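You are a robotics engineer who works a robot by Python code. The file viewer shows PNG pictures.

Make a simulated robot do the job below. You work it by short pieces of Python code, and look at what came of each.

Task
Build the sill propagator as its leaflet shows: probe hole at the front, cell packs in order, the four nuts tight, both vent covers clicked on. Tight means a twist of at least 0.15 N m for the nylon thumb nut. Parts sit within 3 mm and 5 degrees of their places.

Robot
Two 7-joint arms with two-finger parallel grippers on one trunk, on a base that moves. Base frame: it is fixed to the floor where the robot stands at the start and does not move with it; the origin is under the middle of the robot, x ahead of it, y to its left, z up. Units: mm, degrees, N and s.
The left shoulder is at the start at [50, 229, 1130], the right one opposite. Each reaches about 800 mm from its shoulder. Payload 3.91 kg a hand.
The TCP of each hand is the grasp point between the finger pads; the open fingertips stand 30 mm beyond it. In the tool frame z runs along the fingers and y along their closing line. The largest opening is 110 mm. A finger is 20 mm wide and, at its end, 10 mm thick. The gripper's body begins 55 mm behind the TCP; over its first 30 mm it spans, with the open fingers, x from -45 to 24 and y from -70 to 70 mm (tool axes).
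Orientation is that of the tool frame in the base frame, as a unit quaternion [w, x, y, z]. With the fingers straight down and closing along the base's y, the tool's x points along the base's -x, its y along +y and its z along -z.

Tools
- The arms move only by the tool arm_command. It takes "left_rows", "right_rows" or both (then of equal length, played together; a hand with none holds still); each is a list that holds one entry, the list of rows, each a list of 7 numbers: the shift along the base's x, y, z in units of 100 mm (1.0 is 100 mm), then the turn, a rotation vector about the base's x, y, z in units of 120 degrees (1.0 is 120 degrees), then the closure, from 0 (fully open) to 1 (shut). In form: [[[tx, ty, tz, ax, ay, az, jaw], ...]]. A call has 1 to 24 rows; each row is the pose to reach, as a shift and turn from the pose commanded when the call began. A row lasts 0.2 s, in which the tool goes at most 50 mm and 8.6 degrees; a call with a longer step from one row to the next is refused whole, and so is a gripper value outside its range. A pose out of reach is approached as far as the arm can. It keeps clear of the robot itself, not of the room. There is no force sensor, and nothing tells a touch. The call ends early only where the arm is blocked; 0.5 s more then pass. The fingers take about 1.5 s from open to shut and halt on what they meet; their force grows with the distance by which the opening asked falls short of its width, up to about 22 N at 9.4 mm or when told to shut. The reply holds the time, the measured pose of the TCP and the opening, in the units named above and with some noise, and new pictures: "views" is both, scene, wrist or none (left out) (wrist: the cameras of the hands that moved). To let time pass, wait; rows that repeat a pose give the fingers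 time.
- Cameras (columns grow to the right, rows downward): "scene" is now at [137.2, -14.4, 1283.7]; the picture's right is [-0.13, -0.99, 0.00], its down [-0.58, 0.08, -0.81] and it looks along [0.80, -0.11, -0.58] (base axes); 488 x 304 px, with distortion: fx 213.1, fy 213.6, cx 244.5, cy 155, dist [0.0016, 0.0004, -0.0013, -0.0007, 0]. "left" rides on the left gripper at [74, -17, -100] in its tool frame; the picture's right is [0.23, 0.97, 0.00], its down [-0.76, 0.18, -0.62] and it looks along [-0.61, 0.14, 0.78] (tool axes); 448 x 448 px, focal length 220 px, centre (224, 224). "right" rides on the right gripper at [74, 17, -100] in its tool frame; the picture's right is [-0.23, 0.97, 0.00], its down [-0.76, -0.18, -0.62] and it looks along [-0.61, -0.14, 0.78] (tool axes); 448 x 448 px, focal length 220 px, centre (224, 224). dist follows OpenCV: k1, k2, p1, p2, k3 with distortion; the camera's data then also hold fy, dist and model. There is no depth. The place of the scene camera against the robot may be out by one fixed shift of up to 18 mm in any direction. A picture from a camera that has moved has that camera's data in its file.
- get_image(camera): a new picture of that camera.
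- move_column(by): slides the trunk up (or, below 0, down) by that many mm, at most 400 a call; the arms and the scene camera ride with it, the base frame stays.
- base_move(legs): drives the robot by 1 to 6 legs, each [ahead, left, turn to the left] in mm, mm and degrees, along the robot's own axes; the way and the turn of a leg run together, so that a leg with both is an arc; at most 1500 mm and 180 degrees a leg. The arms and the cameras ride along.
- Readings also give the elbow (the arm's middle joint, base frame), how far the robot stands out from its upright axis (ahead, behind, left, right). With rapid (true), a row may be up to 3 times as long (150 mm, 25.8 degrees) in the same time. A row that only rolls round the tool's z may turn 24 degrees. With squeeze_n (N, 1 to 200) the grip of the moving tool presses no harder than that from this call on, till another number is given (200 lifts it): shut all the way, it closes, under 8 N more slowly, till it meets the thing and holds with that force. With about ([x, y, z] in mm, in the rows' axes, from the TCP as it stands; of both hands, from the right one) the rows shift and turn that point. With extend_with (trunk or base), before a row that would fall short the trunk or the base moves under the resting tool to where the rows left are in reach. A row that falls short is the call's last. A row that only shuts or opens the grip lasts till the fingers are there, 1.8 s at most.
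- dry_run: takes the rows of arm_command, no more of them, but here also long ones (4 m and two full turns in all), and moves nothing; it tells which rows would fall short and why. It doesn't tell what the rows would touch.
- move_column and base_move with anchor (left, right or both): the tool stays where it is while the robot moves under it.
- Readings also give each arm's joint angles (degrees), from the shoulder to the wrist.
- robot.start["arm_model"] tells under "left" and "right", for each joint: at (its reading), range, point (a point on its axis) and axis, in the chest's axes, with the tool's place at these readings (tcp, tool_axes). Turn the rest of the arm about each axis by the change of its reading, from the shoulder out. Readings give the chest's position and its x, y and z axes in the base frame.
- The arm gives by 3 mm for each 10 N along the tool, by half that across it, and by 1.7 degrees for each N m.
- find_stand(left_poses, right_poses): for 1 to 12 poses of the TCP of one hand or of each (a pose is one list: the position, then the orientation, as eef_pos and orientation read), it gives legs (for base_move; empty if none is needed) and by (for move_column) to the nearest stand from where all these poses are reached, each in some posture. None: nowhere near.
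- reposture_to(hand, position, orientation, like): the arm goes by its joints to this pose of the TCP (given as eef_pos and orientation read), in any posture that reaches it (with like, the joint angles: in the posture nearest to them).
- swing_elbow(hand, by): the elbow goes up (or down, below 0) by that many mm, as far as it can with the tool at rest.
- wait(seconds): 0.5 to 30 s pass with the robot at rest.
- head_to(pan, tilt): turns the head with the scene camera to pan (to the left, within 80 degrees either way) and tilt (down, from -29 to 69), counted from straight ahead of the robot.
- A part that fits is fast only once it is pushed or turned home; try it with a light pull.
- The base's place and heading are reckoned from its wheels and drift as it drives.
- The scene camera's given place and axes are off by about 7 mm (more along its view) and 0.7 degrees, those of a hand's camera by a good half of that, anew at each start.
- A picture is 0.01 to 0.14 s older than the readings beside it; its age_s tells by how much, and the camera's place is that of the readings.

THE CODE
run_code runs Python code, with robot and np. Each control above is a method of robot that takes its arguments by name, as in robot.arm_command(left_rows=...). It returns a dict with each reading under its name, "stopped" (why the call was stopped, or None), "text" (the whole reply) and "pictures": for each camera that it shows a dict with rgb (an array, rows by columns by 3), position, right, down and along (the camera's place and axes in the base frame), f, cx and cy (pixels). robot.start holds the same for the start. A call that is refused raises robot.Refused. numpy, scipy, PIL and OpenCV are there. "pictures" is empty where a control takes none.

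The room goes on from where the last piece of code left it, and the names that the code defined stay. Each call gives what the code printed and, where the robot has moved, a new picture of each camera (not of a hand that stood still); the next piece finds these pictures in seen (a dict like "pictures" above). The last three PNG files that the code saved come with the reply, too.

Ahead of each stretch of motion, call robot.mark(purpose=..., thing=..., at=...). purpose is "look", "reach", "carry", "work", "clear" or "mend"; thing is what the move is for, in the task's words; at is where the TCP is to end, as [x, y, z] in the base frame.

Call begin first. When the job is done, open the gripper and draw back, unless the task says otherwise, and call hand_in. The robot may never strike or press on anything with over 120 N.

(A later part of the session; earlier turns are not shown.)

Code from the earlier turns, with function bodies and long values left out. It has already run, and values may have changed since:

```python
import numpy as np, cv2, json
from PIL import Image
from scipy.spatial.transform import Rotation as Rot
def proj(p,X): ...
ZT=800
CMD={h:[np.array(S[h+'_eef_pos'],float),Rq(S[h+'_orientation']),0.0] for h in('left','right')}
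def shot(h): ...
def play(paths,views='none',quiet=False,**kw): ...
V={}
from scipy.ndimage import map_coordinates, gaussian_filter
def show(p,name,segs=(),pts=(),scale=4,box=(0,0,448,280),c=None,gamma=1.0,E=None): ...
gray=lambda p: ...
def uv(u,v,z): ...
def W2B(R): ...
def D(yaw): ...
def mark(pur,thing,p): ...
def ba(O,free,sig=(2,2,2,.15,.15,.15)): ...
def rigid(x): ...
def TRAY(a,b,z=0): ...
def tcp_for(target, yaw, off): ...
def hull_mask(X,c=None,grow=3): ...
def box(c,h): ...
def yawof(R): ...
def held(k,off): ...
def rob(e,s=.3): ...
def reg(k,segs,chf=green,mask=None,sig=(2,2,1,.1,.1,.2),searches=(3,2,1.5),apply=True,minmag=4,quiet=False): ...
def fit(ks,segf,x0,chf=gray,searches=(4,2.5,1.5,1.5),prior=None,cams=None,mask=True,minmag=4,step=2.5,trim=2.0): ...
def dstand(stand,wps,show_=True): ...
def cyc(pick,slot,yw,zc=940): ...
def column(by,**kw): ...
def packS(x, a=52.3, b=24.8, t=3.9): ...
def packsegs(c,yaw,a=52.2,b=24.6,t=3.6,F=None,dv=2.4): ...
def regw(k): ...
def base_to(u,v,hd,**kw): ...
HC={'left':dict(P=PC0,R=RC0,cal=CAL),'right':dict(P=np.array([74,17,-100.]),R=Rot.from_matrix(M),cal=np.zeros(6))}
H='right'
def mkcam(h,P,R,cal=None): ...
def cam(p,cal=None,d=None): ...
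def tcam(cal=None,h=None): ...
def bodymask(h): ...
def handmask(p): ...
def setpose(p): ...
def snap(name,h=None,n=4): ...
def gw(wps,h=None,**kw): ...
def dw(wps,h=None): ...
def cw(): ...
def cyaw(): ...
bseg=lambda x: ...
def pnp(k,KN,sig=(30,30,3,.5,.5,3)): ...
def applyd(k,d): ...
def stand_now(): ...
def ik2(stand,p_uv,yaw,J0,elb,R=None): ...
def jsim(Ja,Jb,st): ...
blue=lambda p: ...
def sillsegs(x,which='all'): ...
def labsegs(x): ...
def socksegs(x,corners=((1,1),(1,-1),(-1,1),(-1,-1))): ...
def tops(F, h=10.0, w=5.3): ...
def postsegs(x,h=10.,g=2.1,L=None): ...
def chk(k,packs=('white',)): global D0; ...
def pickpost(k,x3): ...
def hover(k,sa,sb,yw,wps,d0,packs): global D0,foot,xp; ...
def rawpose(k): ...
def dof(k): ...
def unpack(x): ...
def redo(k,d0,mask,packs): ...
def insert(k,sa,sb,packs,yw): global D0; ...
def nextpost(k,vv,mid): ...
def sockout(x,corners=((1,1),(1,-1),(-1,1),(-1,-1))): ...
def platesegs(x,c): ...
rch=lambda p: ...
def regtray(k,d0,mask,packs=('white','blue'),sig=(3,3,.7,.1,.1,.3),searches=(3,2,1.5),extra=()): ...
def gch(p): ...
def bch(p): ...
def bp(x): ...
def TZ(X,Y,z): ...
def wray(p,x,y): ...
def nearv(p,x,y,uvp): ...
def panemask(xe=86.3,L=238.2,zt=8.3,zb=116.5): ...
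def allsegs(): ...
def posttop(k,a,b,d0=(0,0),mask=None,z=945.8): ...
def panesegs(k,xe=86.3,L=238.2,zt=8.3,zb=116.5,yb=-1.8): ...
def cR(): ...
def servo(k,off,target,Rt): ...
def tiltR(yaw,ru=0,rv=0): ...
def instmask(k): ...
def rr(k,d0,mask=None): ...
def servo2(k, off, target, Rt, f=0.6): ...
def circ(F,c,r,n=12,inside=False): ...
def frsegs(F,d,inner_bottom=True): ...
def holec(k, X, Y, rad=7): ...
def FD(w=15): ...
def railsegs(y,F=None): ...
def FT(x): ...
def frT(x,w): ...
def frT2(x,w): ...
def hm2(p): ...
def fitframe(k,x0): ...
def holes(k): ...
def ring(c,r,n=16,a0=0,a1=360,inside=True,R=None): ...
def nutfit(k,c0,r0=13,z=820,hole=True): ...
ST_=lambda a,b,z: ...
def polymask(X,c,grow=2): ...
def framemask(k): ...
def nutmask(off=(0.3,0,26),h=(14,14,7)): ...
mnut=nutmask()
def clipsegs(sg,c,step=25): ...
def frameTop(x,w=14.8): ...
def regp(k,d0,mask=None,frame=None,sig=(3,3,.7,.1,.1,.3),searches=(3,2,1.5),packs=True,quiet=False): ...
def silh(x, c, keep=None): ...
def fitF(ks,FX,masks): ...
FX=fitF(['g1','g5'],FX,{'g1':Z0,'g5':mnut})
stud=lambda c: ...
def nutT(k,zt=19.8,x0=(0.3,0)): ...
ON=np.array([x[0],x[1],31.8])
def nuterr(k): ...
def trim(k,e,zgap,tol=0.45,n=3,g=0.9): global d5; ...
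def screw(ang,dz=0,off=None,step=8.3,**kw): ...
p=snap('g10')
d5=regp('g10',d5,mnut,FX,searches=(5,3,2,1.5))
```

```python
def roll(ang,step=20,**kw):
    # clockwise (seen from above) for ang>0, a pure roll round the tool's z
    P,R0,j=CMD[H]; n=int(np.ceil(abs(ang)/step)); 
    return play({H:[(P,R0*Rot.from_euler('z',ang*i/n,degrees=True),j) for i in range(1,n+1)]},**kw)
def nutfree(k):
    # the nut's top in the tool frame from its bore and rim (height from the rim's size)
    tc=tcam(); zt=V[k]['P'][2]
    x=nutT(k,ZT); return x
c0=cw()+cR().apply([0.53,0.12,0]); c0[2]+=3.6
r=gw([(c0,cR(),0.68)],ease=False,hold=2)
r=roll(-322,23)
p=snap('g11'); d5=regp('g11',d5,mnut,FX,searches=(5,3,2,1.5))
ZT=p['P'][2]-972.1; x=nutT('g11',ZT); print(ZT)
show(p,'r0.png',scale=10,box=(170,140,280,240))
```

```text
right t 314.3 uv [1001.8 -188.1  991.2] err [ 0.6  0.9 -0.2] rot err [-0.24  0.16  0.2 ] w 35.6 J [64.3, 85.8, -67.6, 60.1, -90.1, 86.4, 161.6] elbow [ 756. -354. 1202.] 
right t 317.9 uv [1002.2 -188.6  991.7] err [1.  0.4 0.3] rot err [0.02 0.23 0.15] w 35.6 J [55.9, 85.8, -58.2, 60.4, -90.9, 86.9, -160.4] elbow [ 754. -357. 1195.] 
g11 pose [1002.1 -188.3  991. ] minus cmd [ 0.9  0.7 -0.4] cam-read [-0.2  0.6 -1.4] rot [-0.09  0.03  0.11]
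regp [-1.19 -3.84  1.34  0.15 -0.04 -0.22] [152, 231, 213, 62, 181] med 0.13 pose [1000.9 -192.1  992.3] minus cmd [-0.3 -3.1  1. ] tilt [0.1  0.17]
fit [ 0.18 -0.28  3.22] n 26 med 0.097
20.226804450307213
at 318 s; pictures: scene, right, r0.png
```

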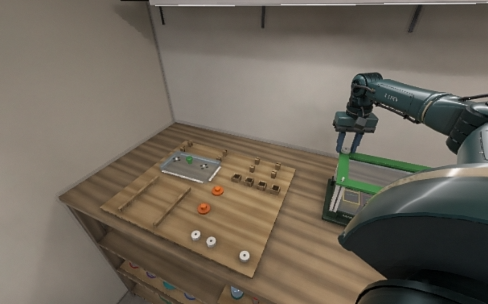

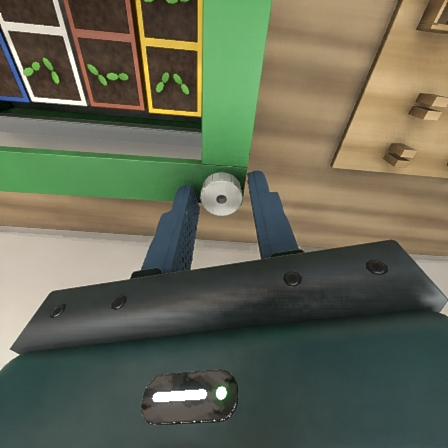

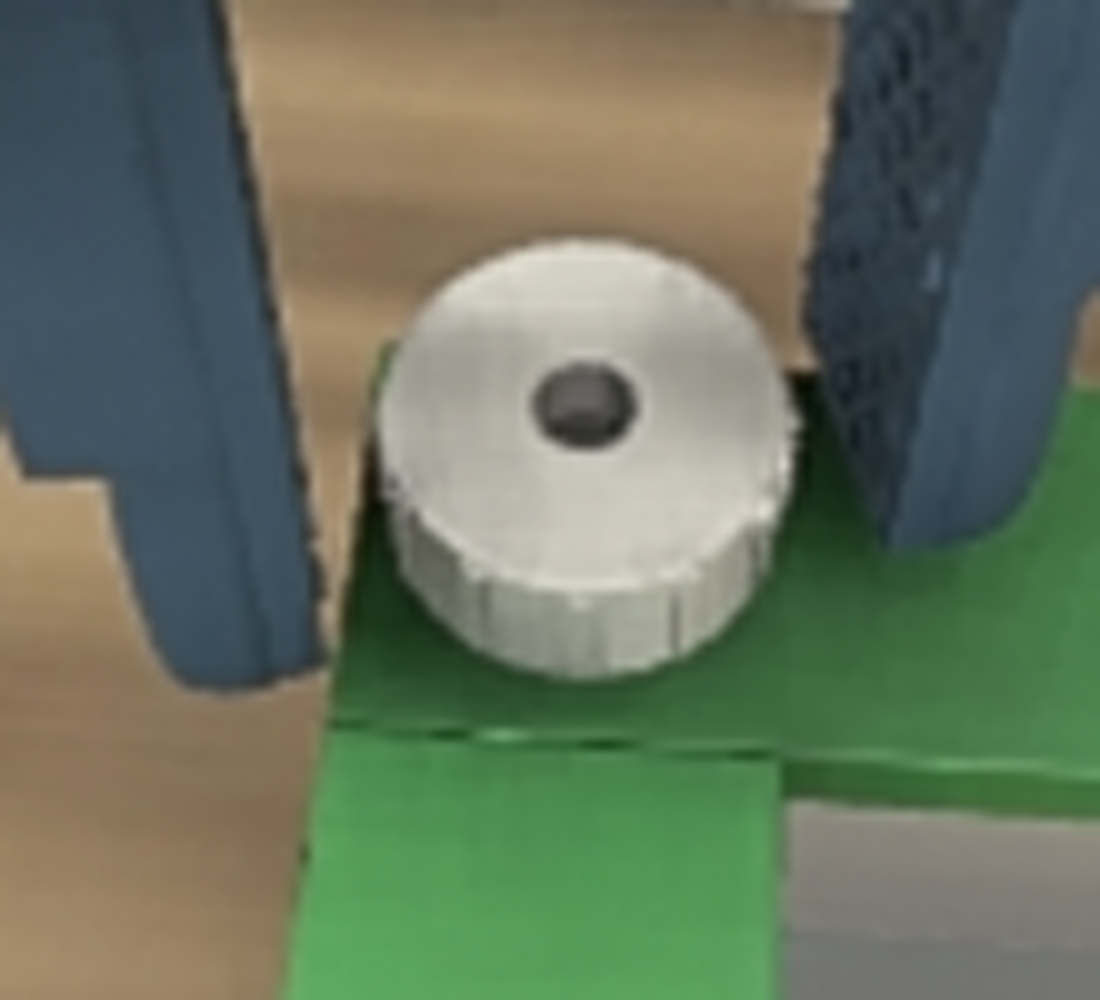

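```python
def unwrap(k,zt=20,c=(0.3,0)):
    tc=tcam(); A=np.radians(np.linspace(-55,80,540)); Z=np.linspace(zt-1.5,zt+12.5,70)
    X=np.stack([c[0]+13*np.cos(A)[None]+0*Z[:,None],c[1]+13*np.sin(A)[None]+0*Z[:,None],Z[:,None]+0*A[None]],-1).reshape(-1,3)
    q_=proj(tc,X); g=map_coordinates(gray(V[k]),[q_[:,1]-.5,q_[:,0]-.5],order=3).reshape(70,540)
    from scipy.ndimage import gaussian_filter1d
    return np.clip(128+5*(g-gaussian_filter1d(g,25,axis=1)),0,255).astype(np.uint8)
def ribs(ks,name='r1.png'):
    rows=[]
    for k in ks:
        x=V[k].get('nut',(0.3,0,20)); im=cv2.cvtColor(cv2.resize(unwrap(k,x[2],x[:2]),None,fx=2,fy=1.5),cv2.COLOR_GRAY2RGB)
        cv2.putText(im,k,(2,20),0,.7,(255,0,0),2); rows+= [im,np.zeros((4,1080,3),np.uint8)]
    im=np.vstack(rows)
    for a in range(-30,80,30): x=int((a+55)/135*1080); im[::6,x]=(255,0,255)
    Image.fromarray(im).save(name)
def look(k,zt=20,reg_=True):
    global d5
    p=snap(k)
    if reg_: d5=regp(k,d5,mnut,FX,searches=(5,3,2,1.5))
    x=nutT(k,zt); p['nut']=(x[0],x[1],zt); return p
for k in('g8','g9','g10','g11'): V[k]['nut']=(*nutT(k,20)[:2],20)
r=gw([(cw(),cR(),1.0)],ease=False,hold=1)
r=gw([(cw()-[0,0,2],cR())],ease=False)
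look('g12',reg_=False)
r=roll(161,18); look('g13',reg_=False)
r=roll(161,18); look('g14')
ribs(['g8','g9','g10','g11','g12','g13','g14']); show(V['g14'],'r0.png',scale=10,box=(170,140,280,240))
```

```text
fit [0.52 0.11 3.18] n 26 med 0.07
fit [ 0.32 -0.08  3.19] n 26 med 0.089
fit [0.41 0.09 3.19] n 26 med 0.09
fit [ 0.32 -0.24  3.22] n 26 med 0.097
right t 319.1 uv [1002.1 -188.8  991.6] err [0.9 0.2 0.2] rot err [-0.1   0.22  0.15] w 24.5 J [55.9, 85.7, -58.2, 60.4, -90.9, 86.9, -160.4] elbow [ 754. -357. 1195.] 
right t 319.5 uv [1002.  -188.8  991.6] err [0.8 0.2 2.2] rot err [0.03 0.12 0.15] w 24.5 J [55.8, 85.7, -58.2, 60.3, -90.9, 86.8, -160.4] elbow [ 754. -357. 1195.] 
g12 pose [1001.9 -188.4  990.9] minus cmd [0.8 0.6 1.5] cam-read [-0.1  0.8 -1.4] rot [-0.08 -0.02  0.07]
fit [0.24 0.01 3.24] n 26 med 0.085
right t 321.7 uv [1000.6 -188.5  990.9] err [-0.5  0.5  1.5] rot err [-0.06 -0.01  0.04] w 24.5 J [52.1, 85.8, -54.2, 60.8, -91.3, 86.9, 1.0] elbow [ 753. -357. 1198.] 
g13 pose [1002.1 -188.7  990.5] minus cmd [0.9 0.2 1.2] cam-read [ 2.9 -0.6 -0.8] rot [-0.09 -0.04 -0.13]
fit [ 0.19 -0.15  3.24] n 26 med 0.106
right t 324.0 uv [1000.5 -188.4  990.4] err [-0.6  0.6  1. ] rot err [-0.14 -0.05  0.05] w 24.2 J [49.0, 85.5, -50.7, 60.8, -92.0, 87.2, 162.1] elbow [ 754. -356. 1194.] 
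g14 pose [1000.6 -188.4  990.1] minus cmd [-0.5  0.5  0.7] cam-read [ 0.2 -0.1 -0.7] rot [-0.28 -0.12  0.02]
regp [-0.29 -3.74  0.58 -0.06 -0.11 -0.28] [242, 104, 0, 0, 175] med 0.08 pose [1000.3 -192.2  990.6] minus cmd [-0.8 -3.2  1.3] tilt [ 0.32 -0.24]
fit [0.27 0.01 3.27] n 27 med 0.122
at 324 s; pictures: scene, right, r1.png, r0.png
```

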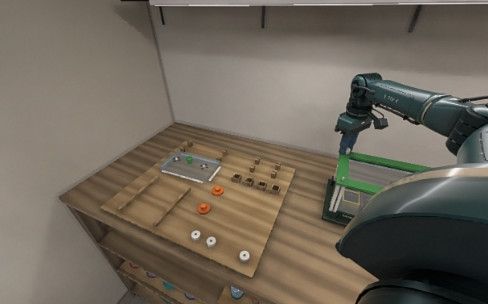

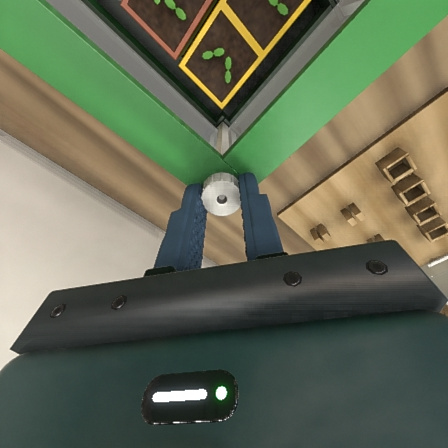

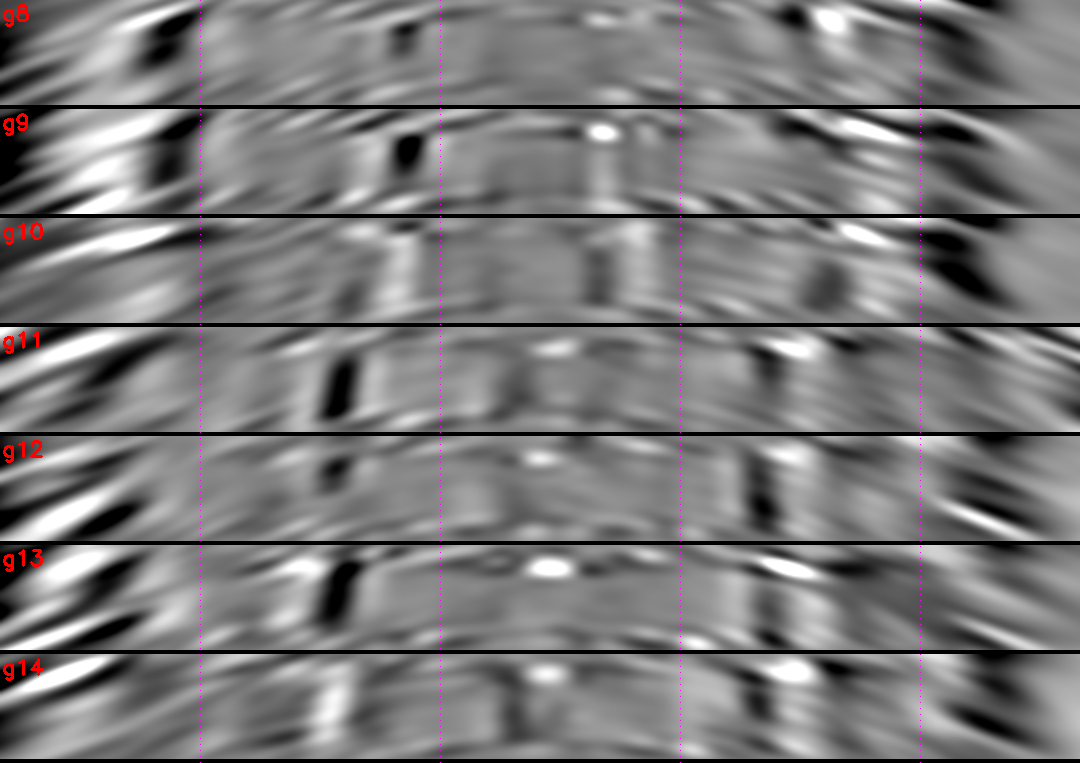

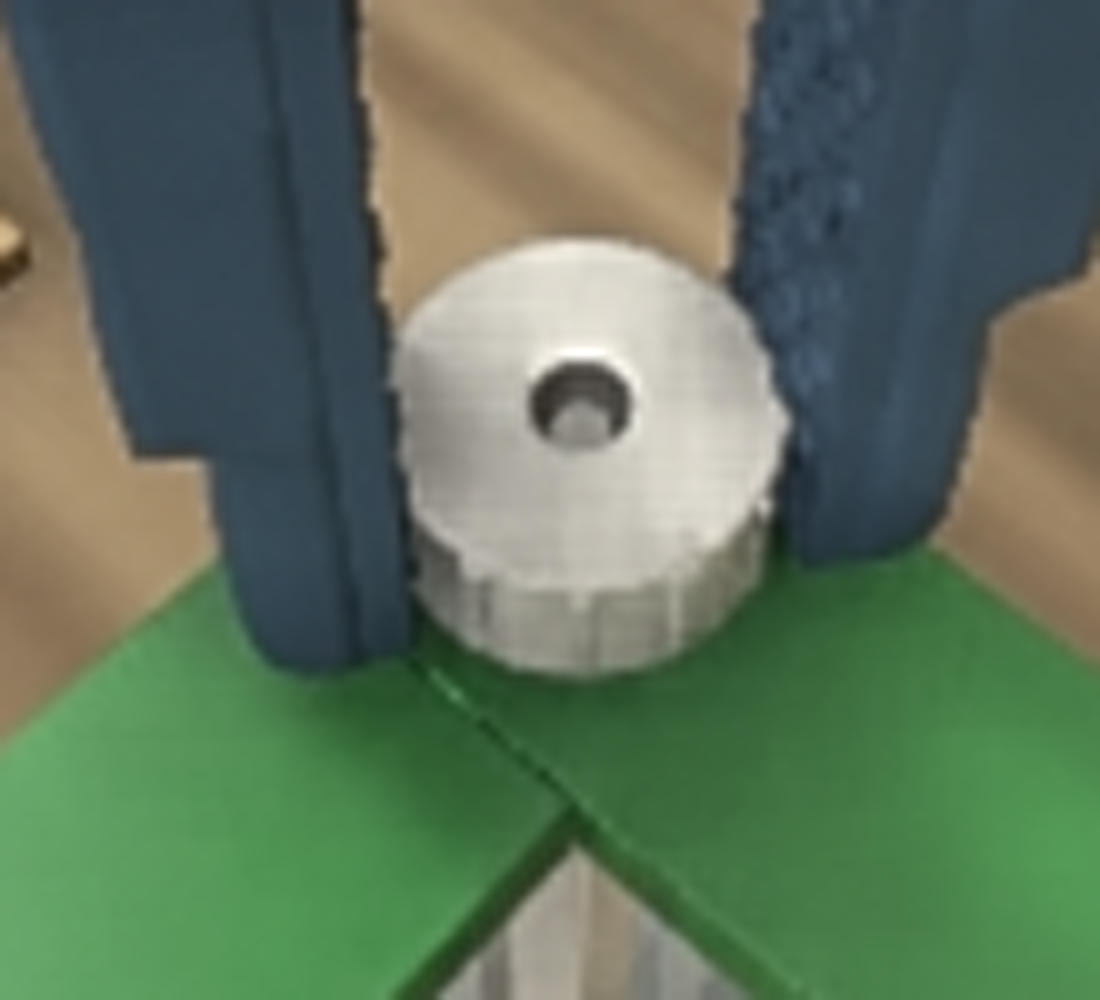

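```python
def rewind(ang=322,dz=0):
    r=gw([(cw()+[0,0,dz],cR(),0.68)],ease=False,hold=1,quiet=True)
    return roll(-ang,23,quiet=True)
def regrip(pre=1.8,**kw):
    r=gw([(cw(),cR(),1.0)],ease=False,hold=1,quiet=True,**kw)
    return gw([(cw()-[0,0,pre],cR())],ease=False)
rewind(322,0.7); look('g15')
regrip(); look('g16',reg_=False)
r=roll(161,18); look('g17',reg_=False)
r=roll(161,18); look('g18')
ribs(['g14','g15','g16','g17','g18']); show(V['g18'],'r0.png',scale=10,box=(170,140,280,240))
```

```text
g15 pose [1003.  -188.2  989.4] minus cmd [ 1.8  0.8 -0.7] cam-read [ 1.  -0.3 -0.9] rot [-0.09  0.31  0.13]
regp [-2.08 -4.13  1.22  0.13 -0.15 -0.21] [159, 234, 211, 61, 181] med 0.12 pose [1000.9 -192.3  990.6] minus cmd [-0.3 -3.3  0.5] tilt [-0.06  0.14]
fit [ 0.25 -0.54  3.24] n 26 med 0.085
right t 329.7 uv [1002.5 -188.1  989.6] err [1.3 0.9 1.3] rot err [0.01 0.34 0.27] w 25.3 J [45.1, 84.9, -45.7, 60.1, -92.7, 87.9, -160.7] elbow [ 756. -358. 1191.] 
g16 pose [1003.  -188.3  989.2] minus cmd [1.8 0.7 0.9] cam-read [ 1.  -0.3 -0.9] rot [-0.1   0.31  0.16]
fit [-0.03 -0.11  3.27] n 26 med 0.085
right t 331.9 uv [1002.4 -189.8  988.3] err [ 1.2 -0.8  0. ] rot err [-0.09  0.11 -0.18] w 25.3 J [42.8, 84.7, -43.0, 60.0, -93.3, 88.1, 0.6] elbow [ 755. -355. 1191.] 
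g17 pose [1002.6 -189.9  988.9] minus cmd [ 1.4 -0.9  0.7] cam-read [ 0.3 -0.4  1.2] rot [-0.05  0.15 -0.13]
fit [-0.02 -0.26  3.3 ] n 27 med 0.08
right t 334.3 uv [1002.8 -188.1  988.4] err [1.6 0.9 0.1] rot err [-0.24  0.16  0.3 ] w 24.8 J [40.7, 84.6, -40.6, 60.4, -93.9, 88.3, 161.5] elbow [ 753. -354. 1189.] 
g18 pose [1002.7 -188.8  988. ] minus cmd [ 1.5  0.2 -0.3] cam-read [-0.2 -1.3 -0.8] rot [-0.47  0.07  0.25]
regp [-2.56 -3.1   0.74 -0.27 -0.41 -0.29] [243, 105, 0, 0, 173] med 0.11 pose [1000.1 -191.9  988.7] minus cmd [-1.  -2.9  0.5] tilt [ 0.43 -0.64]
fit [ 0.11 -0.07  3.34] n 28 med 0.094
at 334 s; pictures: scene, r1.png, r0.png
```

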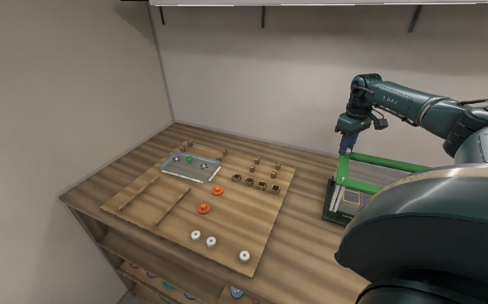

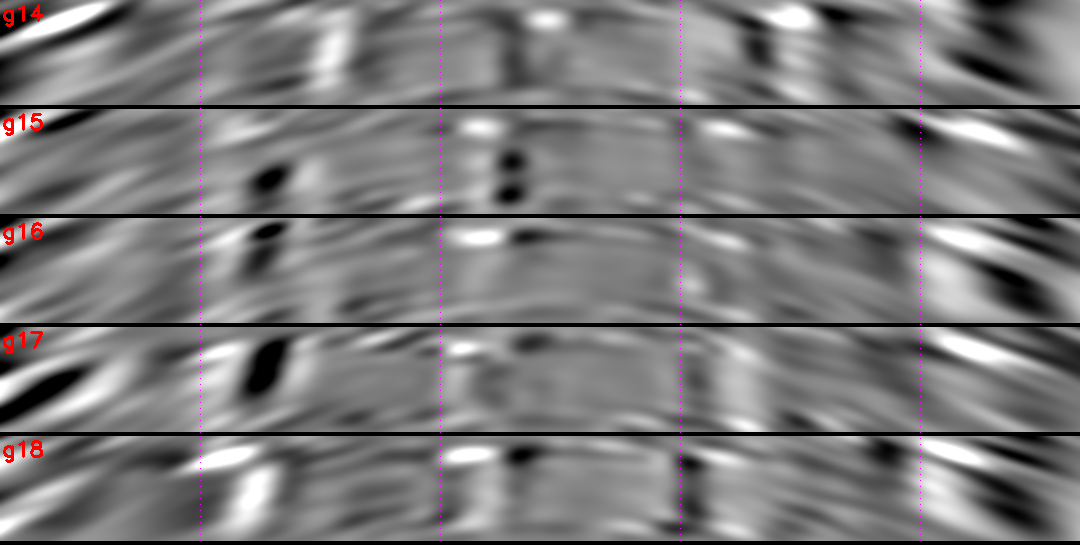

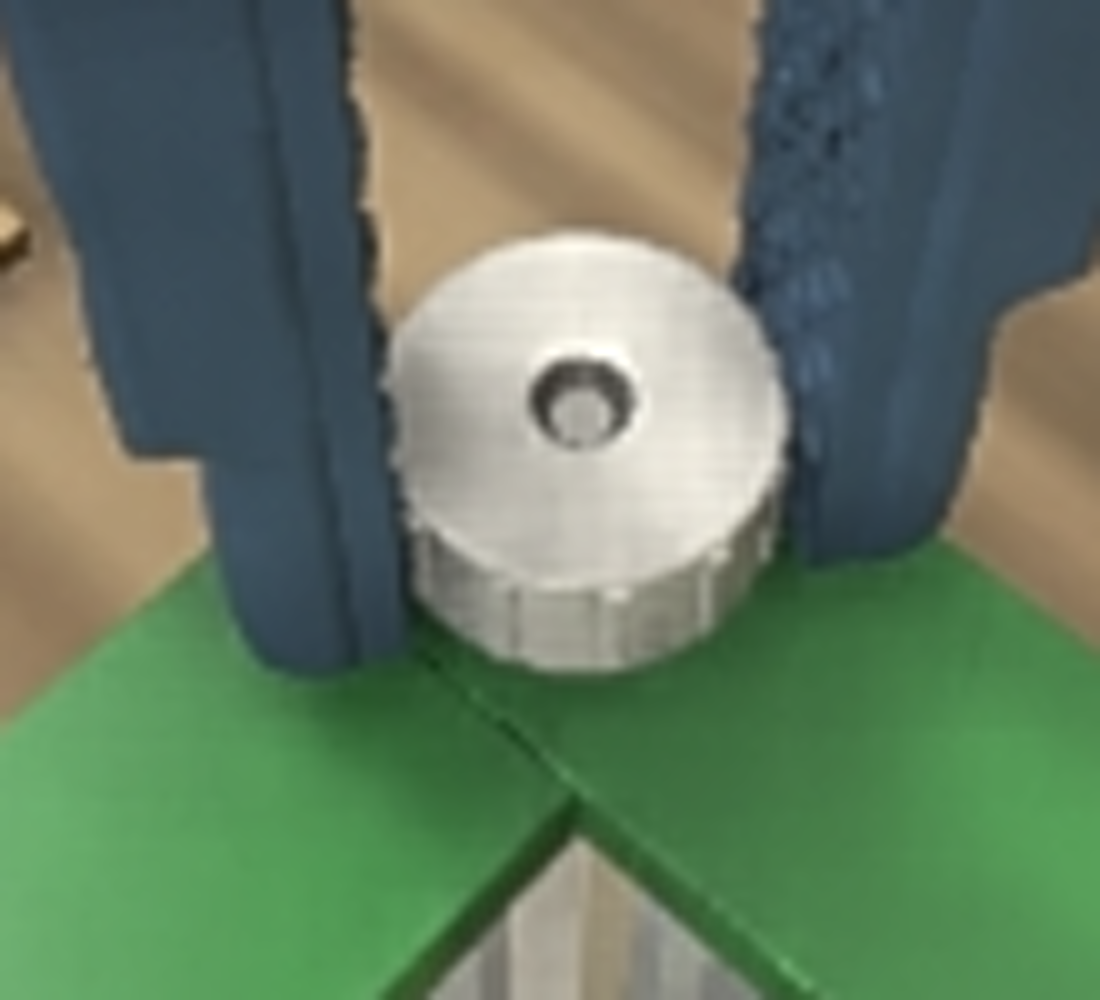

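```python
rewind(322,0.6); look('g19')
regrip(1.3); look('g20',reg_=False)
r=roll(100,17); look('g21',reg_=False)
r=roll(70,14); look('g22',reg_=False)
ribs(['g18','g19','g20','g21','g22']); show(V['g22'],'r0.png',scale=10,box=(170,140,280,240))
```

```text
g19 pose [1003.1 -189.5  988.4] minus cmd [ 1.9 -0.5 -0.4] cam-read [1.9 0.8 0.4] rot [-0.03  0.08  0.23]
regp [-1.95 -2.78  1.01  0.04 -0.24 -0.3 ] [189, 233, 210, 57, 180] med 0.13 pose [1001.1 -192.3  989.4] minus cmd [-0.  -3.3  0.6] tilt [0.25 0.11]
fit [ 0.66 -0.42  3.26] n 26 med 0.101
right t 340.3 uv [1002.2 -189.9  988.2] err [ 1.1 -0.9  0.6] rot err [0.15 0.01 0.15] w 25.2 J [39.5, 84.4, -39.0, 60.1, -94.0, 88.3, -160.7] elbow [ 756. -354. 1189.] 
g20 pose [1003.2 -189.5  988.4] minus cmd [ 2.  -0.6  0.9] cam-read [1.9 0.7 0.4] rot [0.01 0.08 0.26]
fit [ 0.7  -0.09  3.29] n 27 med 0.094
right t 341.9 uv [1002.3 -188.5  988.3] err [1.2 0.5 0.7] rot err [-0.25  0.1   0.15] w 25.2 J [43.8, 84.8, -44.5, 60.3, -93.0, 87.8, -60.3] elbow [ 755. -358. 1191.] 
g21 pose [1002.1 -189.   989.2] minus cmd [ 0.9 -0.   1.6] cam-read [-0.5 -1.1  1.7] rot [-0.2   0.16 -0.05]
fit [ 0.85 -0.19  3.35] n 28 med 0.103
right t 343.4 uv [1002.1 -188.6  988.1] err [0.9 0.4 0.5] rot err [-0.06 -0.01 -0.  ] w 25.2 J [42.6, 85.0, -43.4, 60.7, -93.0, 87.5, 10.1] elbow [ 755. -356. 1192.] 
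g22 pose [1001.4 -189.1  988.1] minus cmd [ 0.2 -0.1  0.5] cam-read [-1.3 -1.  -0. ] rot [-0.19 -0.09 -0.2 ]
fit [ 0.75 -0.2   3.34] n 28 med 0.101
at 343 s; pictures: scene, right, r1.png, r0.png
```

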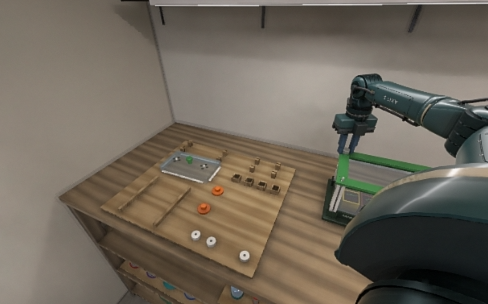

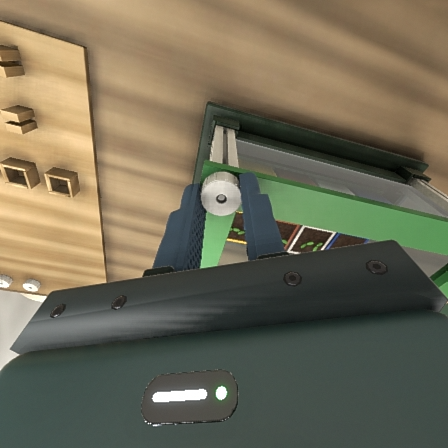

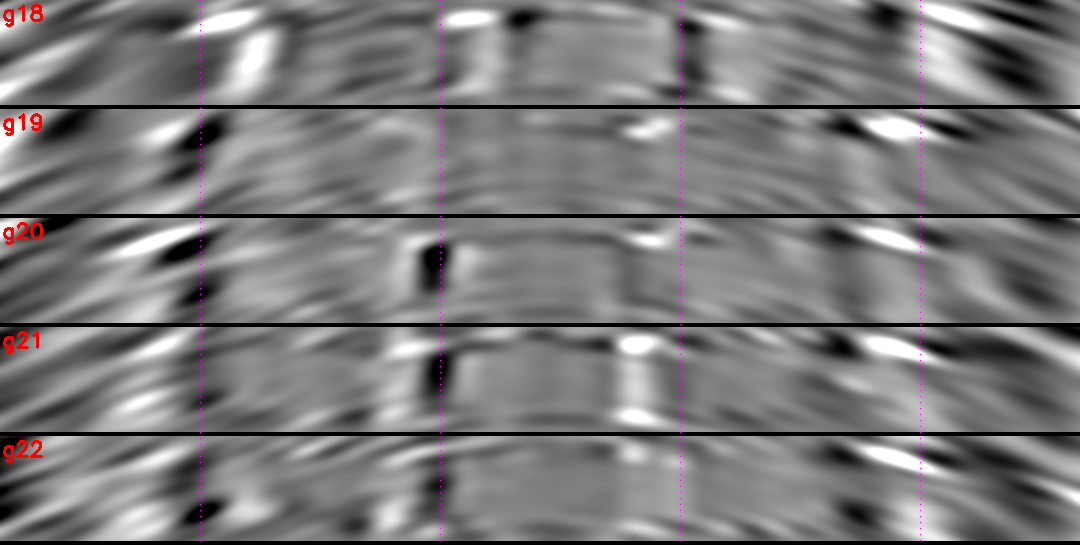

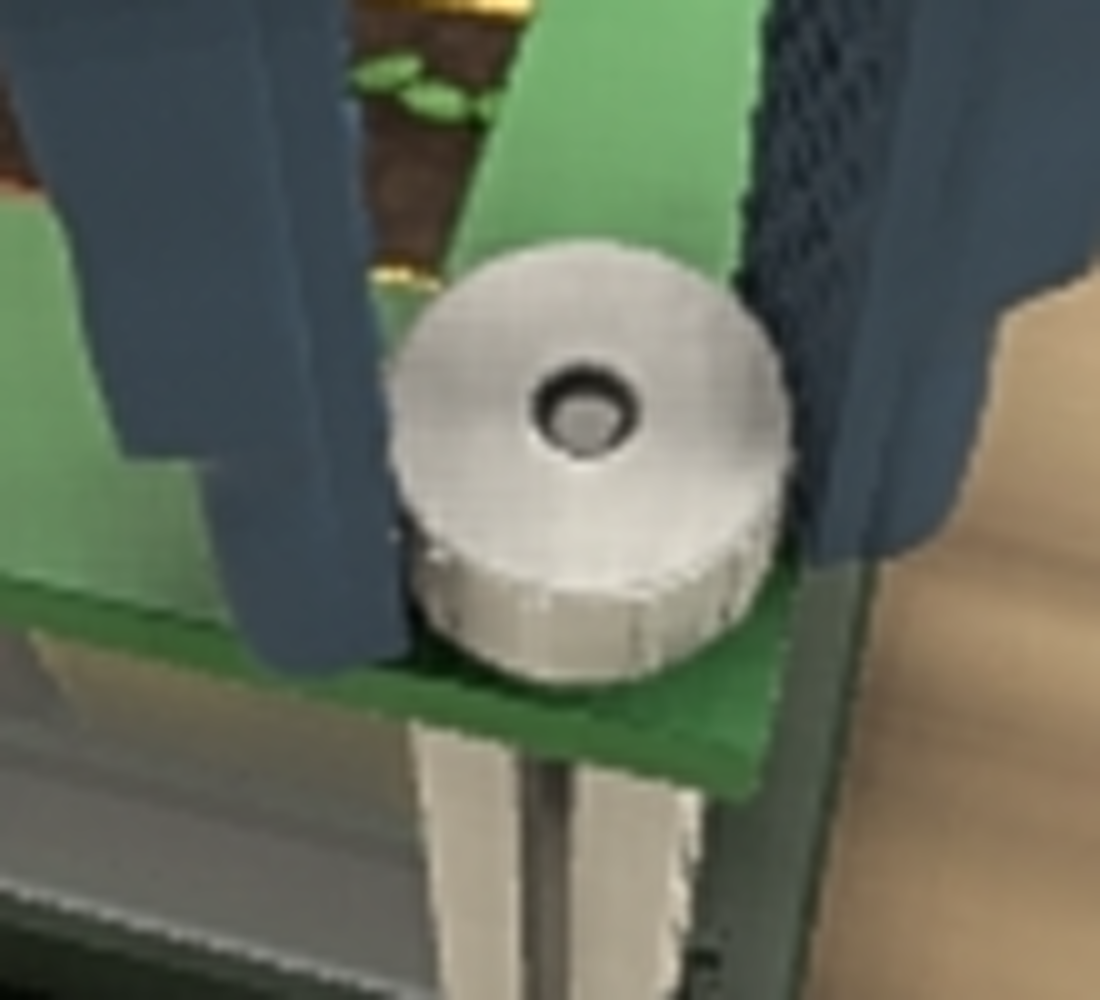

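```python
r=roll(75,15); look('g23',reg_=False)
r=roll(77,15); look('g24')
ribs(['g20','g21','g22','g23','g24']); show(V['g24'],'r0.png',scale=10,box=(170,140,280,240))
```

```text
right t 344.9 uv [1002.6 -189.2  988.3] err [ 1.5 -0.2  0.7] rot err [-0.09  0.11 -0.08] w 25.2 J [41.7, 84.9, -42.2, 60.4, -93.1, 87.7, 84.7] elbow [ 753. -358. 1192.] 
g23 pose [1002.2 -189.1  988.7] minus cmd [ 1.  -0.1  1.2] cam-read [-1.   0.2  0.9] rot [-0.01  0.05 -0.08]
fit [ 0.71 -0.1   3.39] n 28 med 0.111
right t 346.5 uv [1002.9 -189.   988.2] err [1.7 0.  0.6] rot err [-0.18  0.31 -0.06] w 25.2 J [41.0, 84.5, -41.0, 60.2, -93.7, 88.2, 161.7] elbow [ 753. -357. 1187.] 
g24 pose [1002.4 -189.1  988.2] minus cmd [ 1.2 -0.2  0.7] cam-read [-1.  -0.3  0. ] rot [-0.18  0.1  -0.13]
regp [-2.41 -3.63  0.43 -0.01 -0.43 -0.04] [243, 105, 0, 0, 172] med 0.16 pose [1000.  -192.8  988.6] minus cmd [-1.2 -3.8  1.1] tilt [ 0.42 -0.08]
fit [0.77 0.02 3.38] n 28 med 0.088
at 347 s; pictures: scene, right, r1.png, r0.png
```

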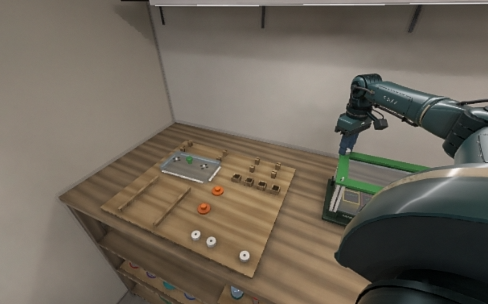

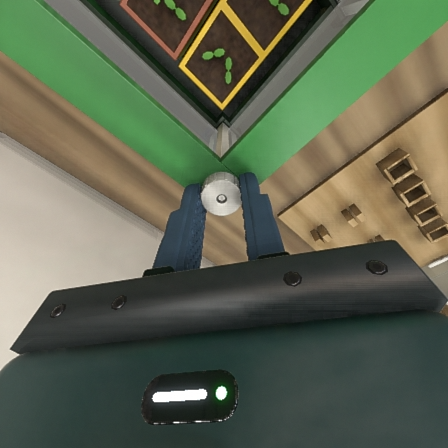

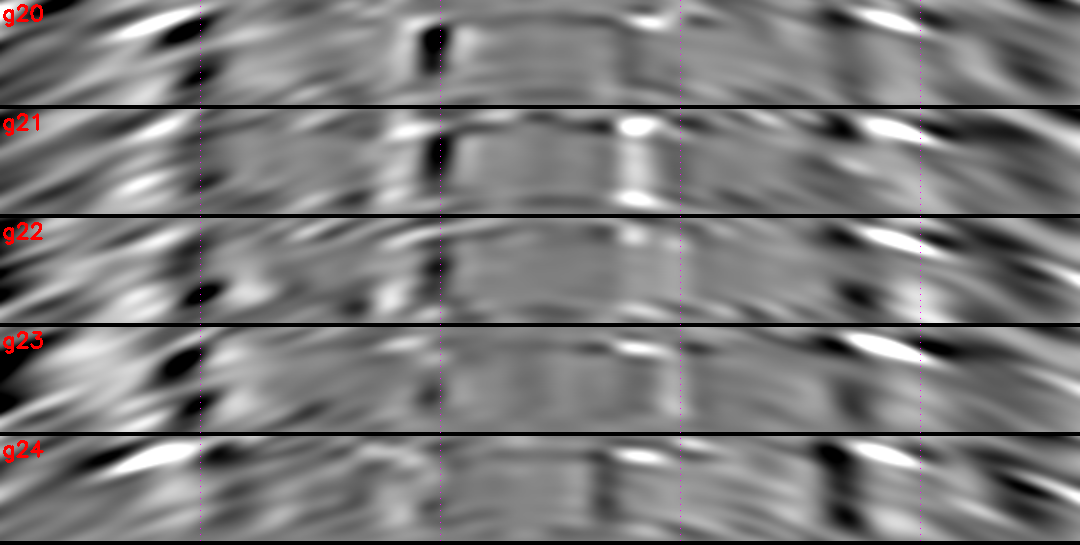

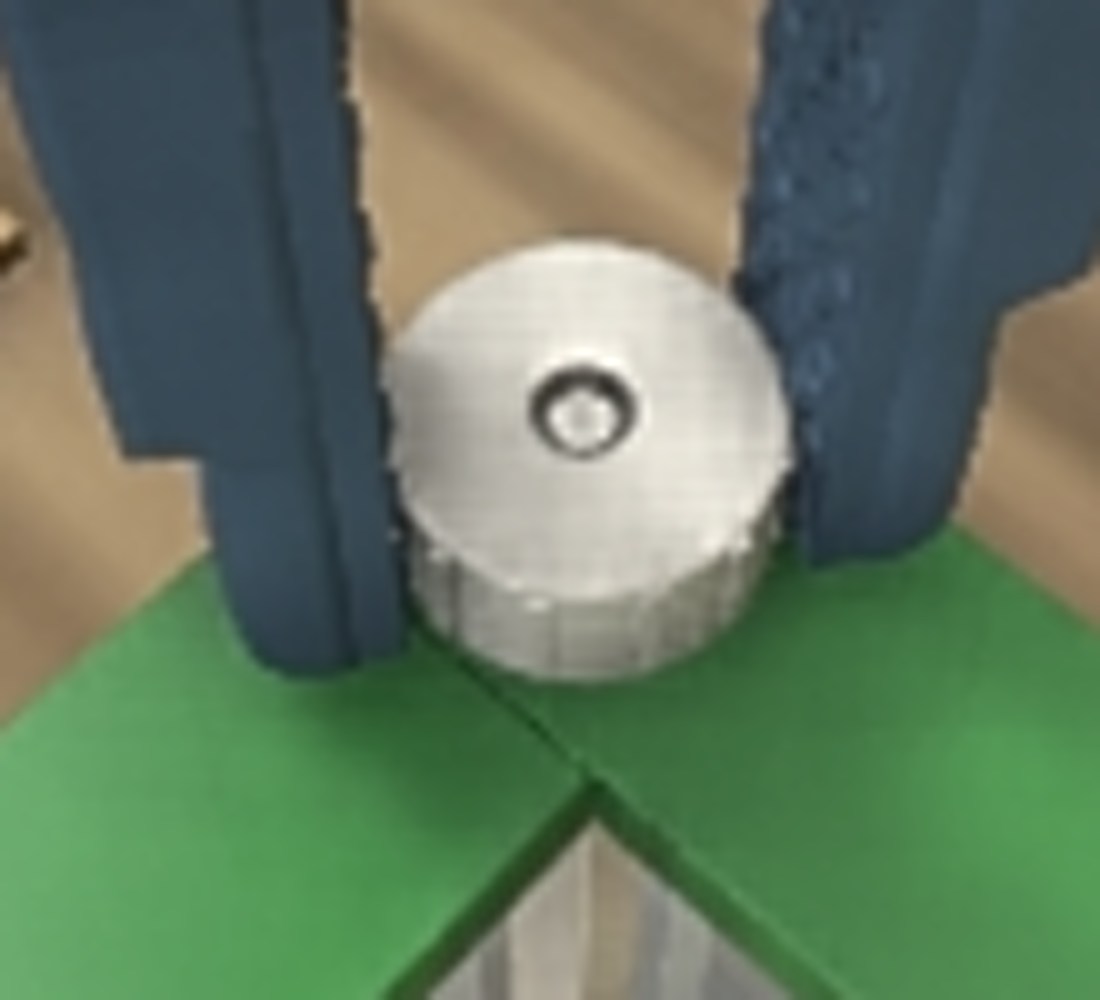

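```python
rewind(322,0); look('g25')
regrip(1.8); look('g26',reg_=False)
r=roll(105,15); look('g27',reg_=False)
r=roll(75,15); look('g28',reg_=False)
ribs(['g24','g25','g26','g27','g28']); show(V['g28'],'r0.png',scale=10,box=(170,140,280,240))
```

```text
g25 pose [1002.  -188.3  987.2] minus cmd [ 0.9  0.7 -0.3] cam-read [ 0.2  0.2 -0.8] rot [-0.27  0.28  0.16]
regp [-0.76 -3.46  1.64 -0.06  0.11 -0.32] [158, 234, 212, 61, 132] med 0.15 pose [1001.3 -191.8  988.9] minus cmd [ 0.1 -2.8  1.3] tilt [-0.3  -0.23]
fit [-0.07 -0.2   3.3 ] n 27 med 0.082
right t 352.3 uv [1001.8 -188.5  987.7] err [0.6 0.5 1.9] rot err [-0.23  0.44  0.27] w 25.4 J [39.5, 84.4, -39.1, 60.2, -94.0, 88.5, -160.5] elbow [ 754. -358. 1188.] 
g26 pose [1001.8 -188.4  987.3] minus cmd [0.7 0.6 1.6] cam-read [ 0.2  0.3 -0.7] rot [-0.23  0.24  0.22]
fit [-0.12 -0.07  3.26] n 26 med 0.116
right t 354.1 uv [1001.3 -189.1  986.6] err [ 0.1 -0.1  0.8] rot err [-0.17  0.03  0.13] w 25.5 J [43.1, 85.1, -44.4, 60.7, -92.6, 87.2, -55.2] elbow [ 753. -358. 1194.] 
g27 pose [1002.  -189.4  986.7] minus cmd [ 0.8 -0.4  0.9] cam-read [ 1.3 -0.5  0.1] rot [-0.16 -0.08  0.08]
fit [ 0.1  -0.13  3.35] n 28 med 0.105
right t 356.0 uv [1001.2 -188.6  986.6] err [-0.   0.4  0.8] rot err [-0.07 -0.01  0.15] w 24.2 J [42.0, 85.2, -43.3, 60.9, -92.7, 87.1, 20.0] elbow [ 753. -359. 1193.] 
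g28 pose [1001.2 -188.5  987.3] minus cmd [-0.   0.5  1.6] cam-read [-0.   0.2  1.4] rot [-0.05 -0.25 -0.17]
fit [-0.44 -0.15  3.31] n 27 med 0.084
at 356 s; pictures: scene, right, r1.png, r0.png
```

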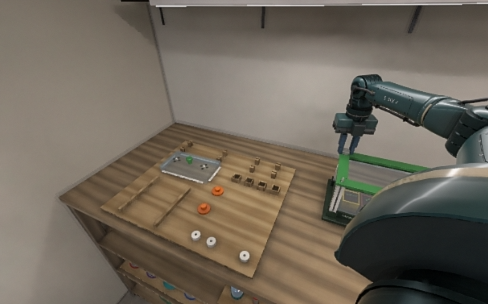

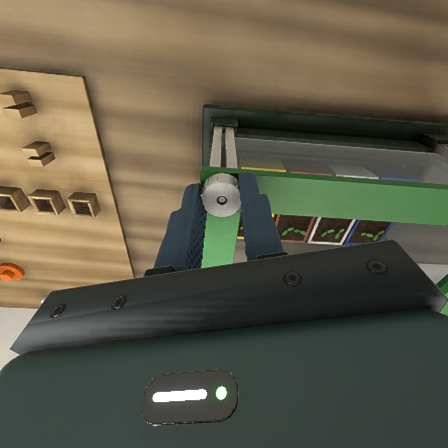

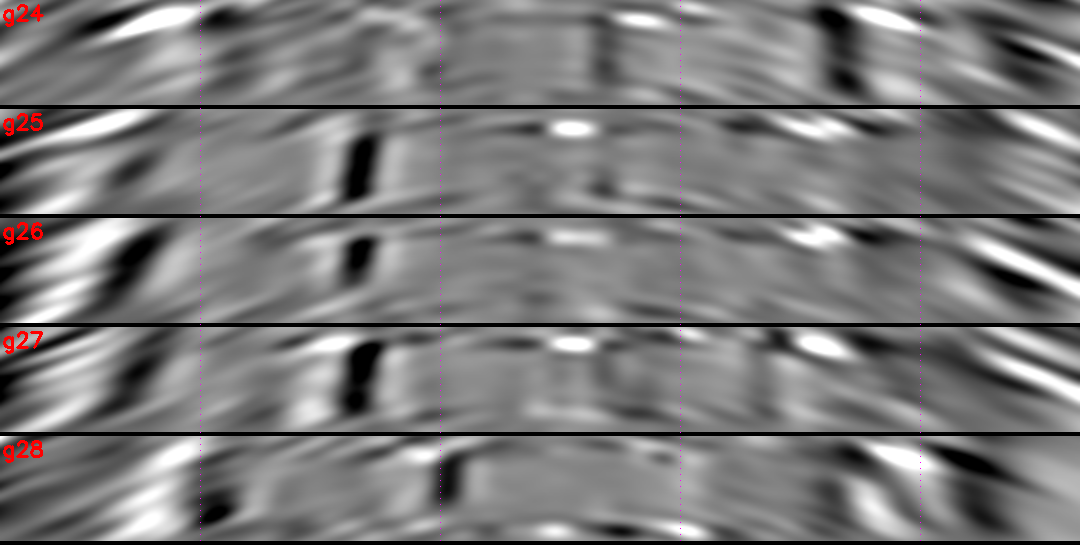

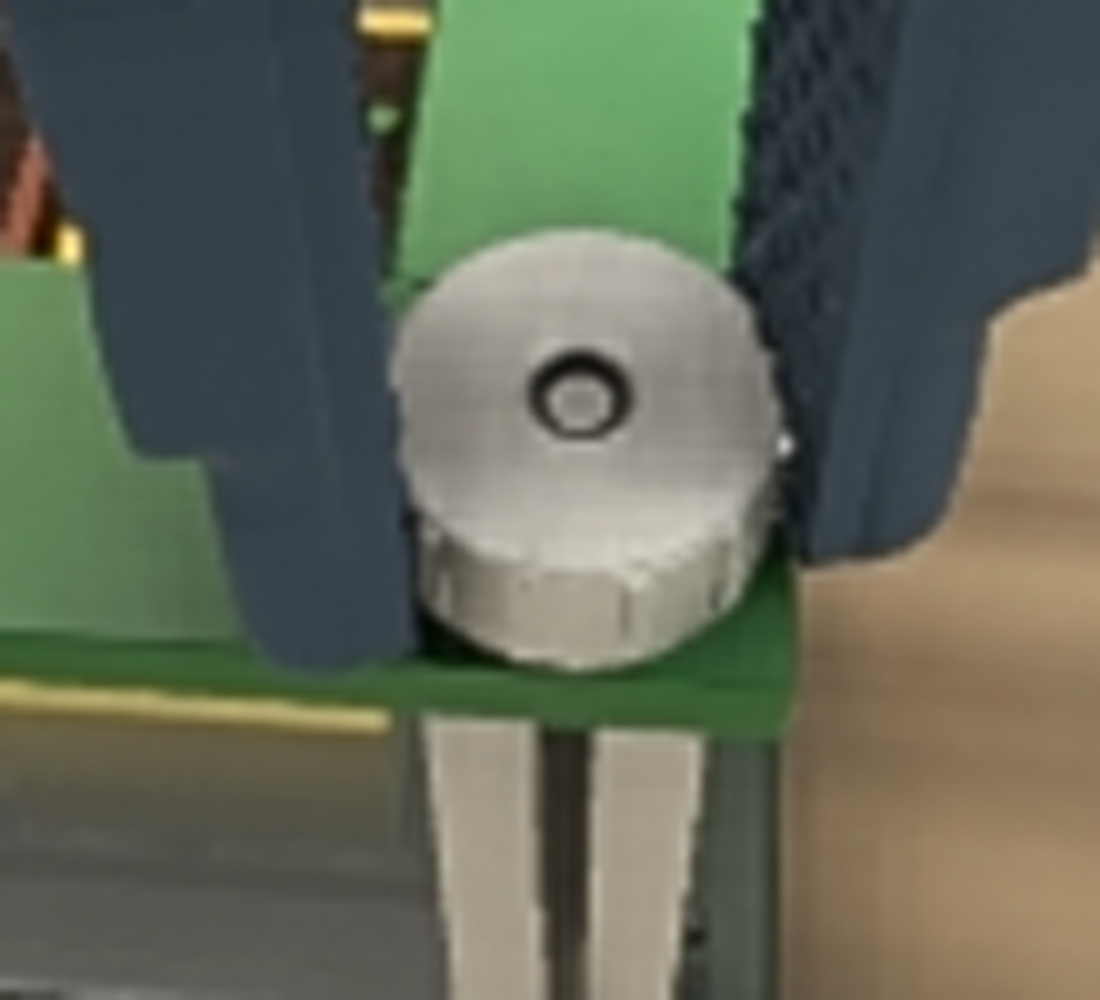

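```python
def yawlag(n=8):
    ps=[shot(H) for i in range(n)]; hc=HC[H]; e=[]
    for p in ps:
        Rk=Rot.from_matrix(np.array([p['right'],p['down'],p['along']]).T)*hc['R'].inv()
        e.append(np.degrees((Rk*CMD[H][1].inv()).as_rotvec())[2])
    return np.mean(e).round(2),np.std(e).round(2)
print(yawlag())
r=roll(14,2); print(yawlag()); look('g29',reg_=False)
ribs(['g26','g27','g28','g29']); show(V['g29'],'r0.png',scale=10,box=(170,140,280,240))
```

```text
(np.float64(-0.17), np.float64(0.0))
right t 357.8 uv [1001.4 -188.7  986.7] err [0.2 0.3 0.9] rot err [ 0.13 -0.36  0.5 ] w 24.0 J [41.6, 85.5, -43.1, 61.2, -92.4, 86.6, 33.6] elbow [ 753. -359. 1195.] 
(np.float64(0.42), np.float64(0.0))
g29 pose [1001.3 -188.7  986.9] minus cmd [0.1 0.3 1.1] cam-read [-0.1 -0.   0.4] rot [ 0.12 -0.47  0.42]
fit [-0.64 -0.11  3.32] n 27 med 0.119
at 358 s; pictures: scene, right, r1.png, r0.png
```

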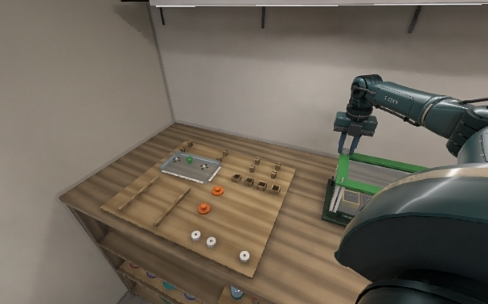

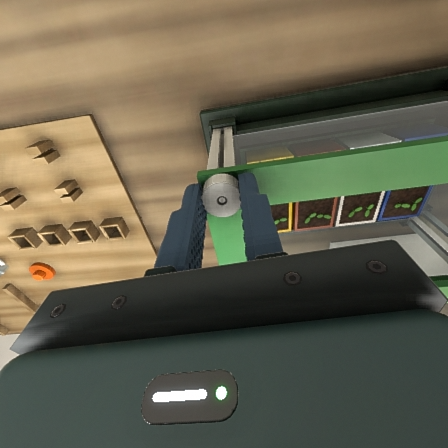

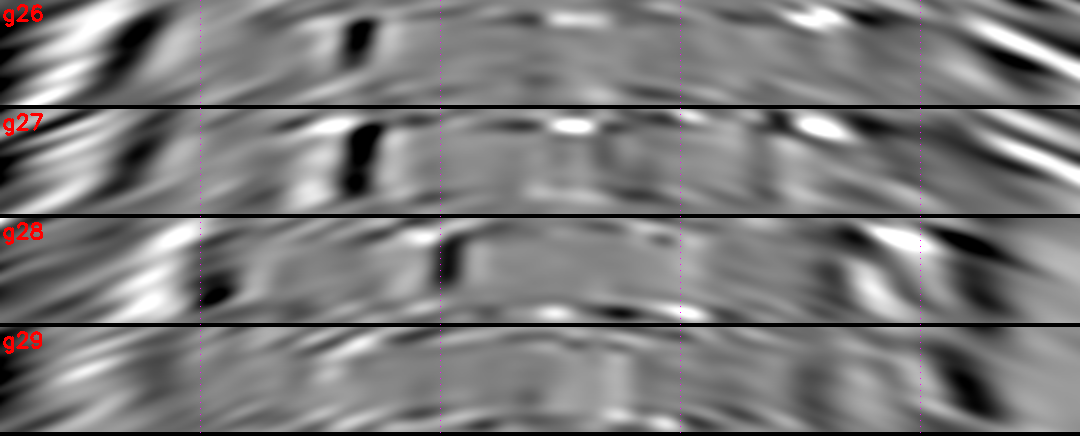

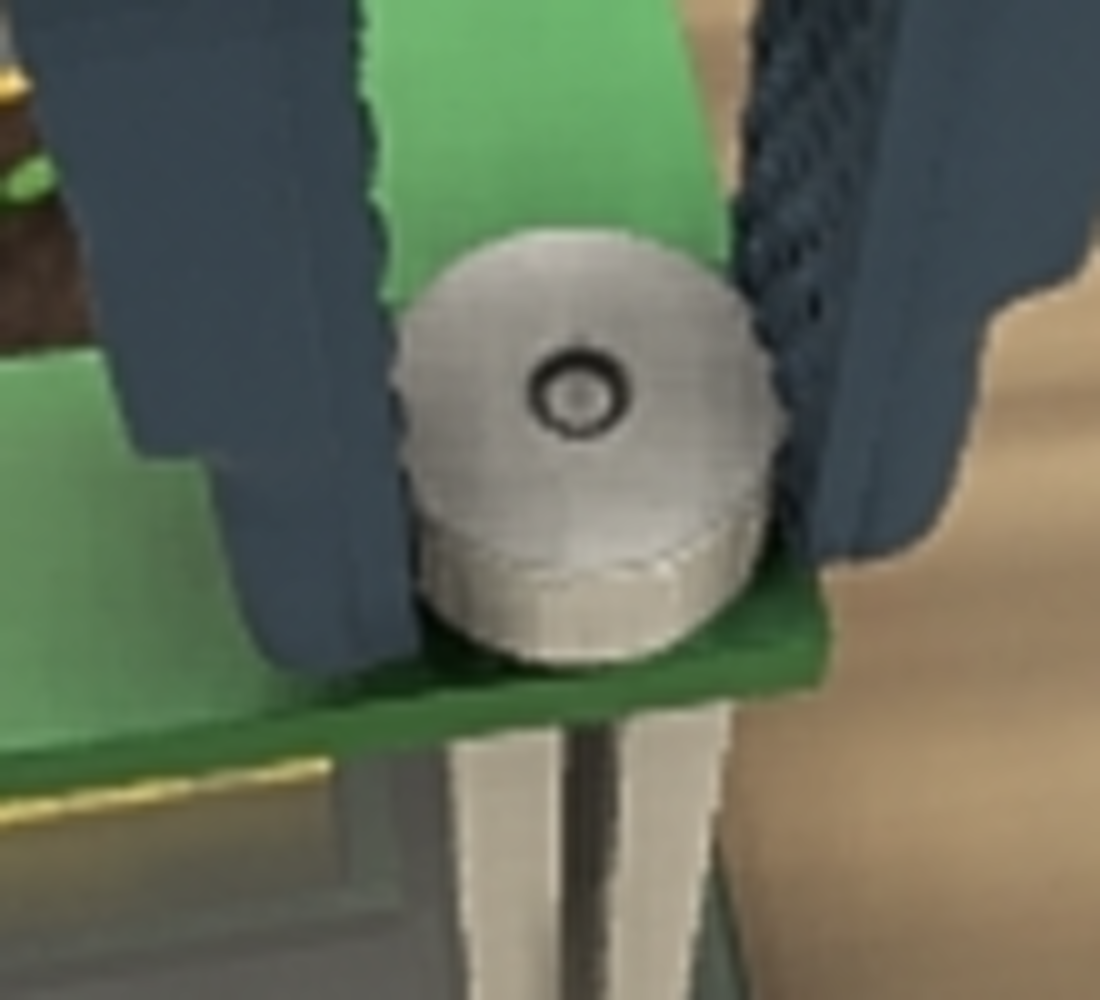

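```python
r=gw([(cw(),cR(),1.0)],ease=False,hold=2,squeeze_n=16); look('g30',reg_=False)
r=roll(22,2.5); look('g31',reg_=False)
ribs(['g28','g29','g30','g31']); show(V['g31'],'r0.png',scale=10,box=(170,140,280,240))
```

```text
right t 358.4 uv [1001.5 -188.6  986.6] err [0.3 0.4 0.8] rot err [ 0.02 -0.13  0.27] w 23.5 J [41.9, 85.1, -43.0, 60.7, -92.7, 87.1, 33.6] elbow [ 753. -358. 1194.] 
g30 pose [1001.4 -189.1  987.2] minus cmd [ 0.2 -0.1  1.4] cam-read [-0.1 -1.1  1.1] rot [ 0.13 -0.23  0.22]
fit [-0.72 -0.07  3.33] n 27 med 0.097
right t 360.6 uv [1003.4 -189.5  988.6] err [ 2.2 -0.5  2.8] rot err [-0.24 -0.57  0.64] w 25.3 J [41.4, 85.3, -42.7, 61.1, -93.0, 86.7, 55.4] elbow [ 755. -359. 1196.] 
g31 pose [1003.  -189.6  987.8] minus cmd [ 1.9 -0.6  2. ] cam-read [-0.7 -0.2 -1.7] rot [-0.14 -0.74  0.63]
fit [-2.09 -0.01  3.33] n 24 med 0.085
at 361 s; pictures: scene, right, r1.png, r0.png
```

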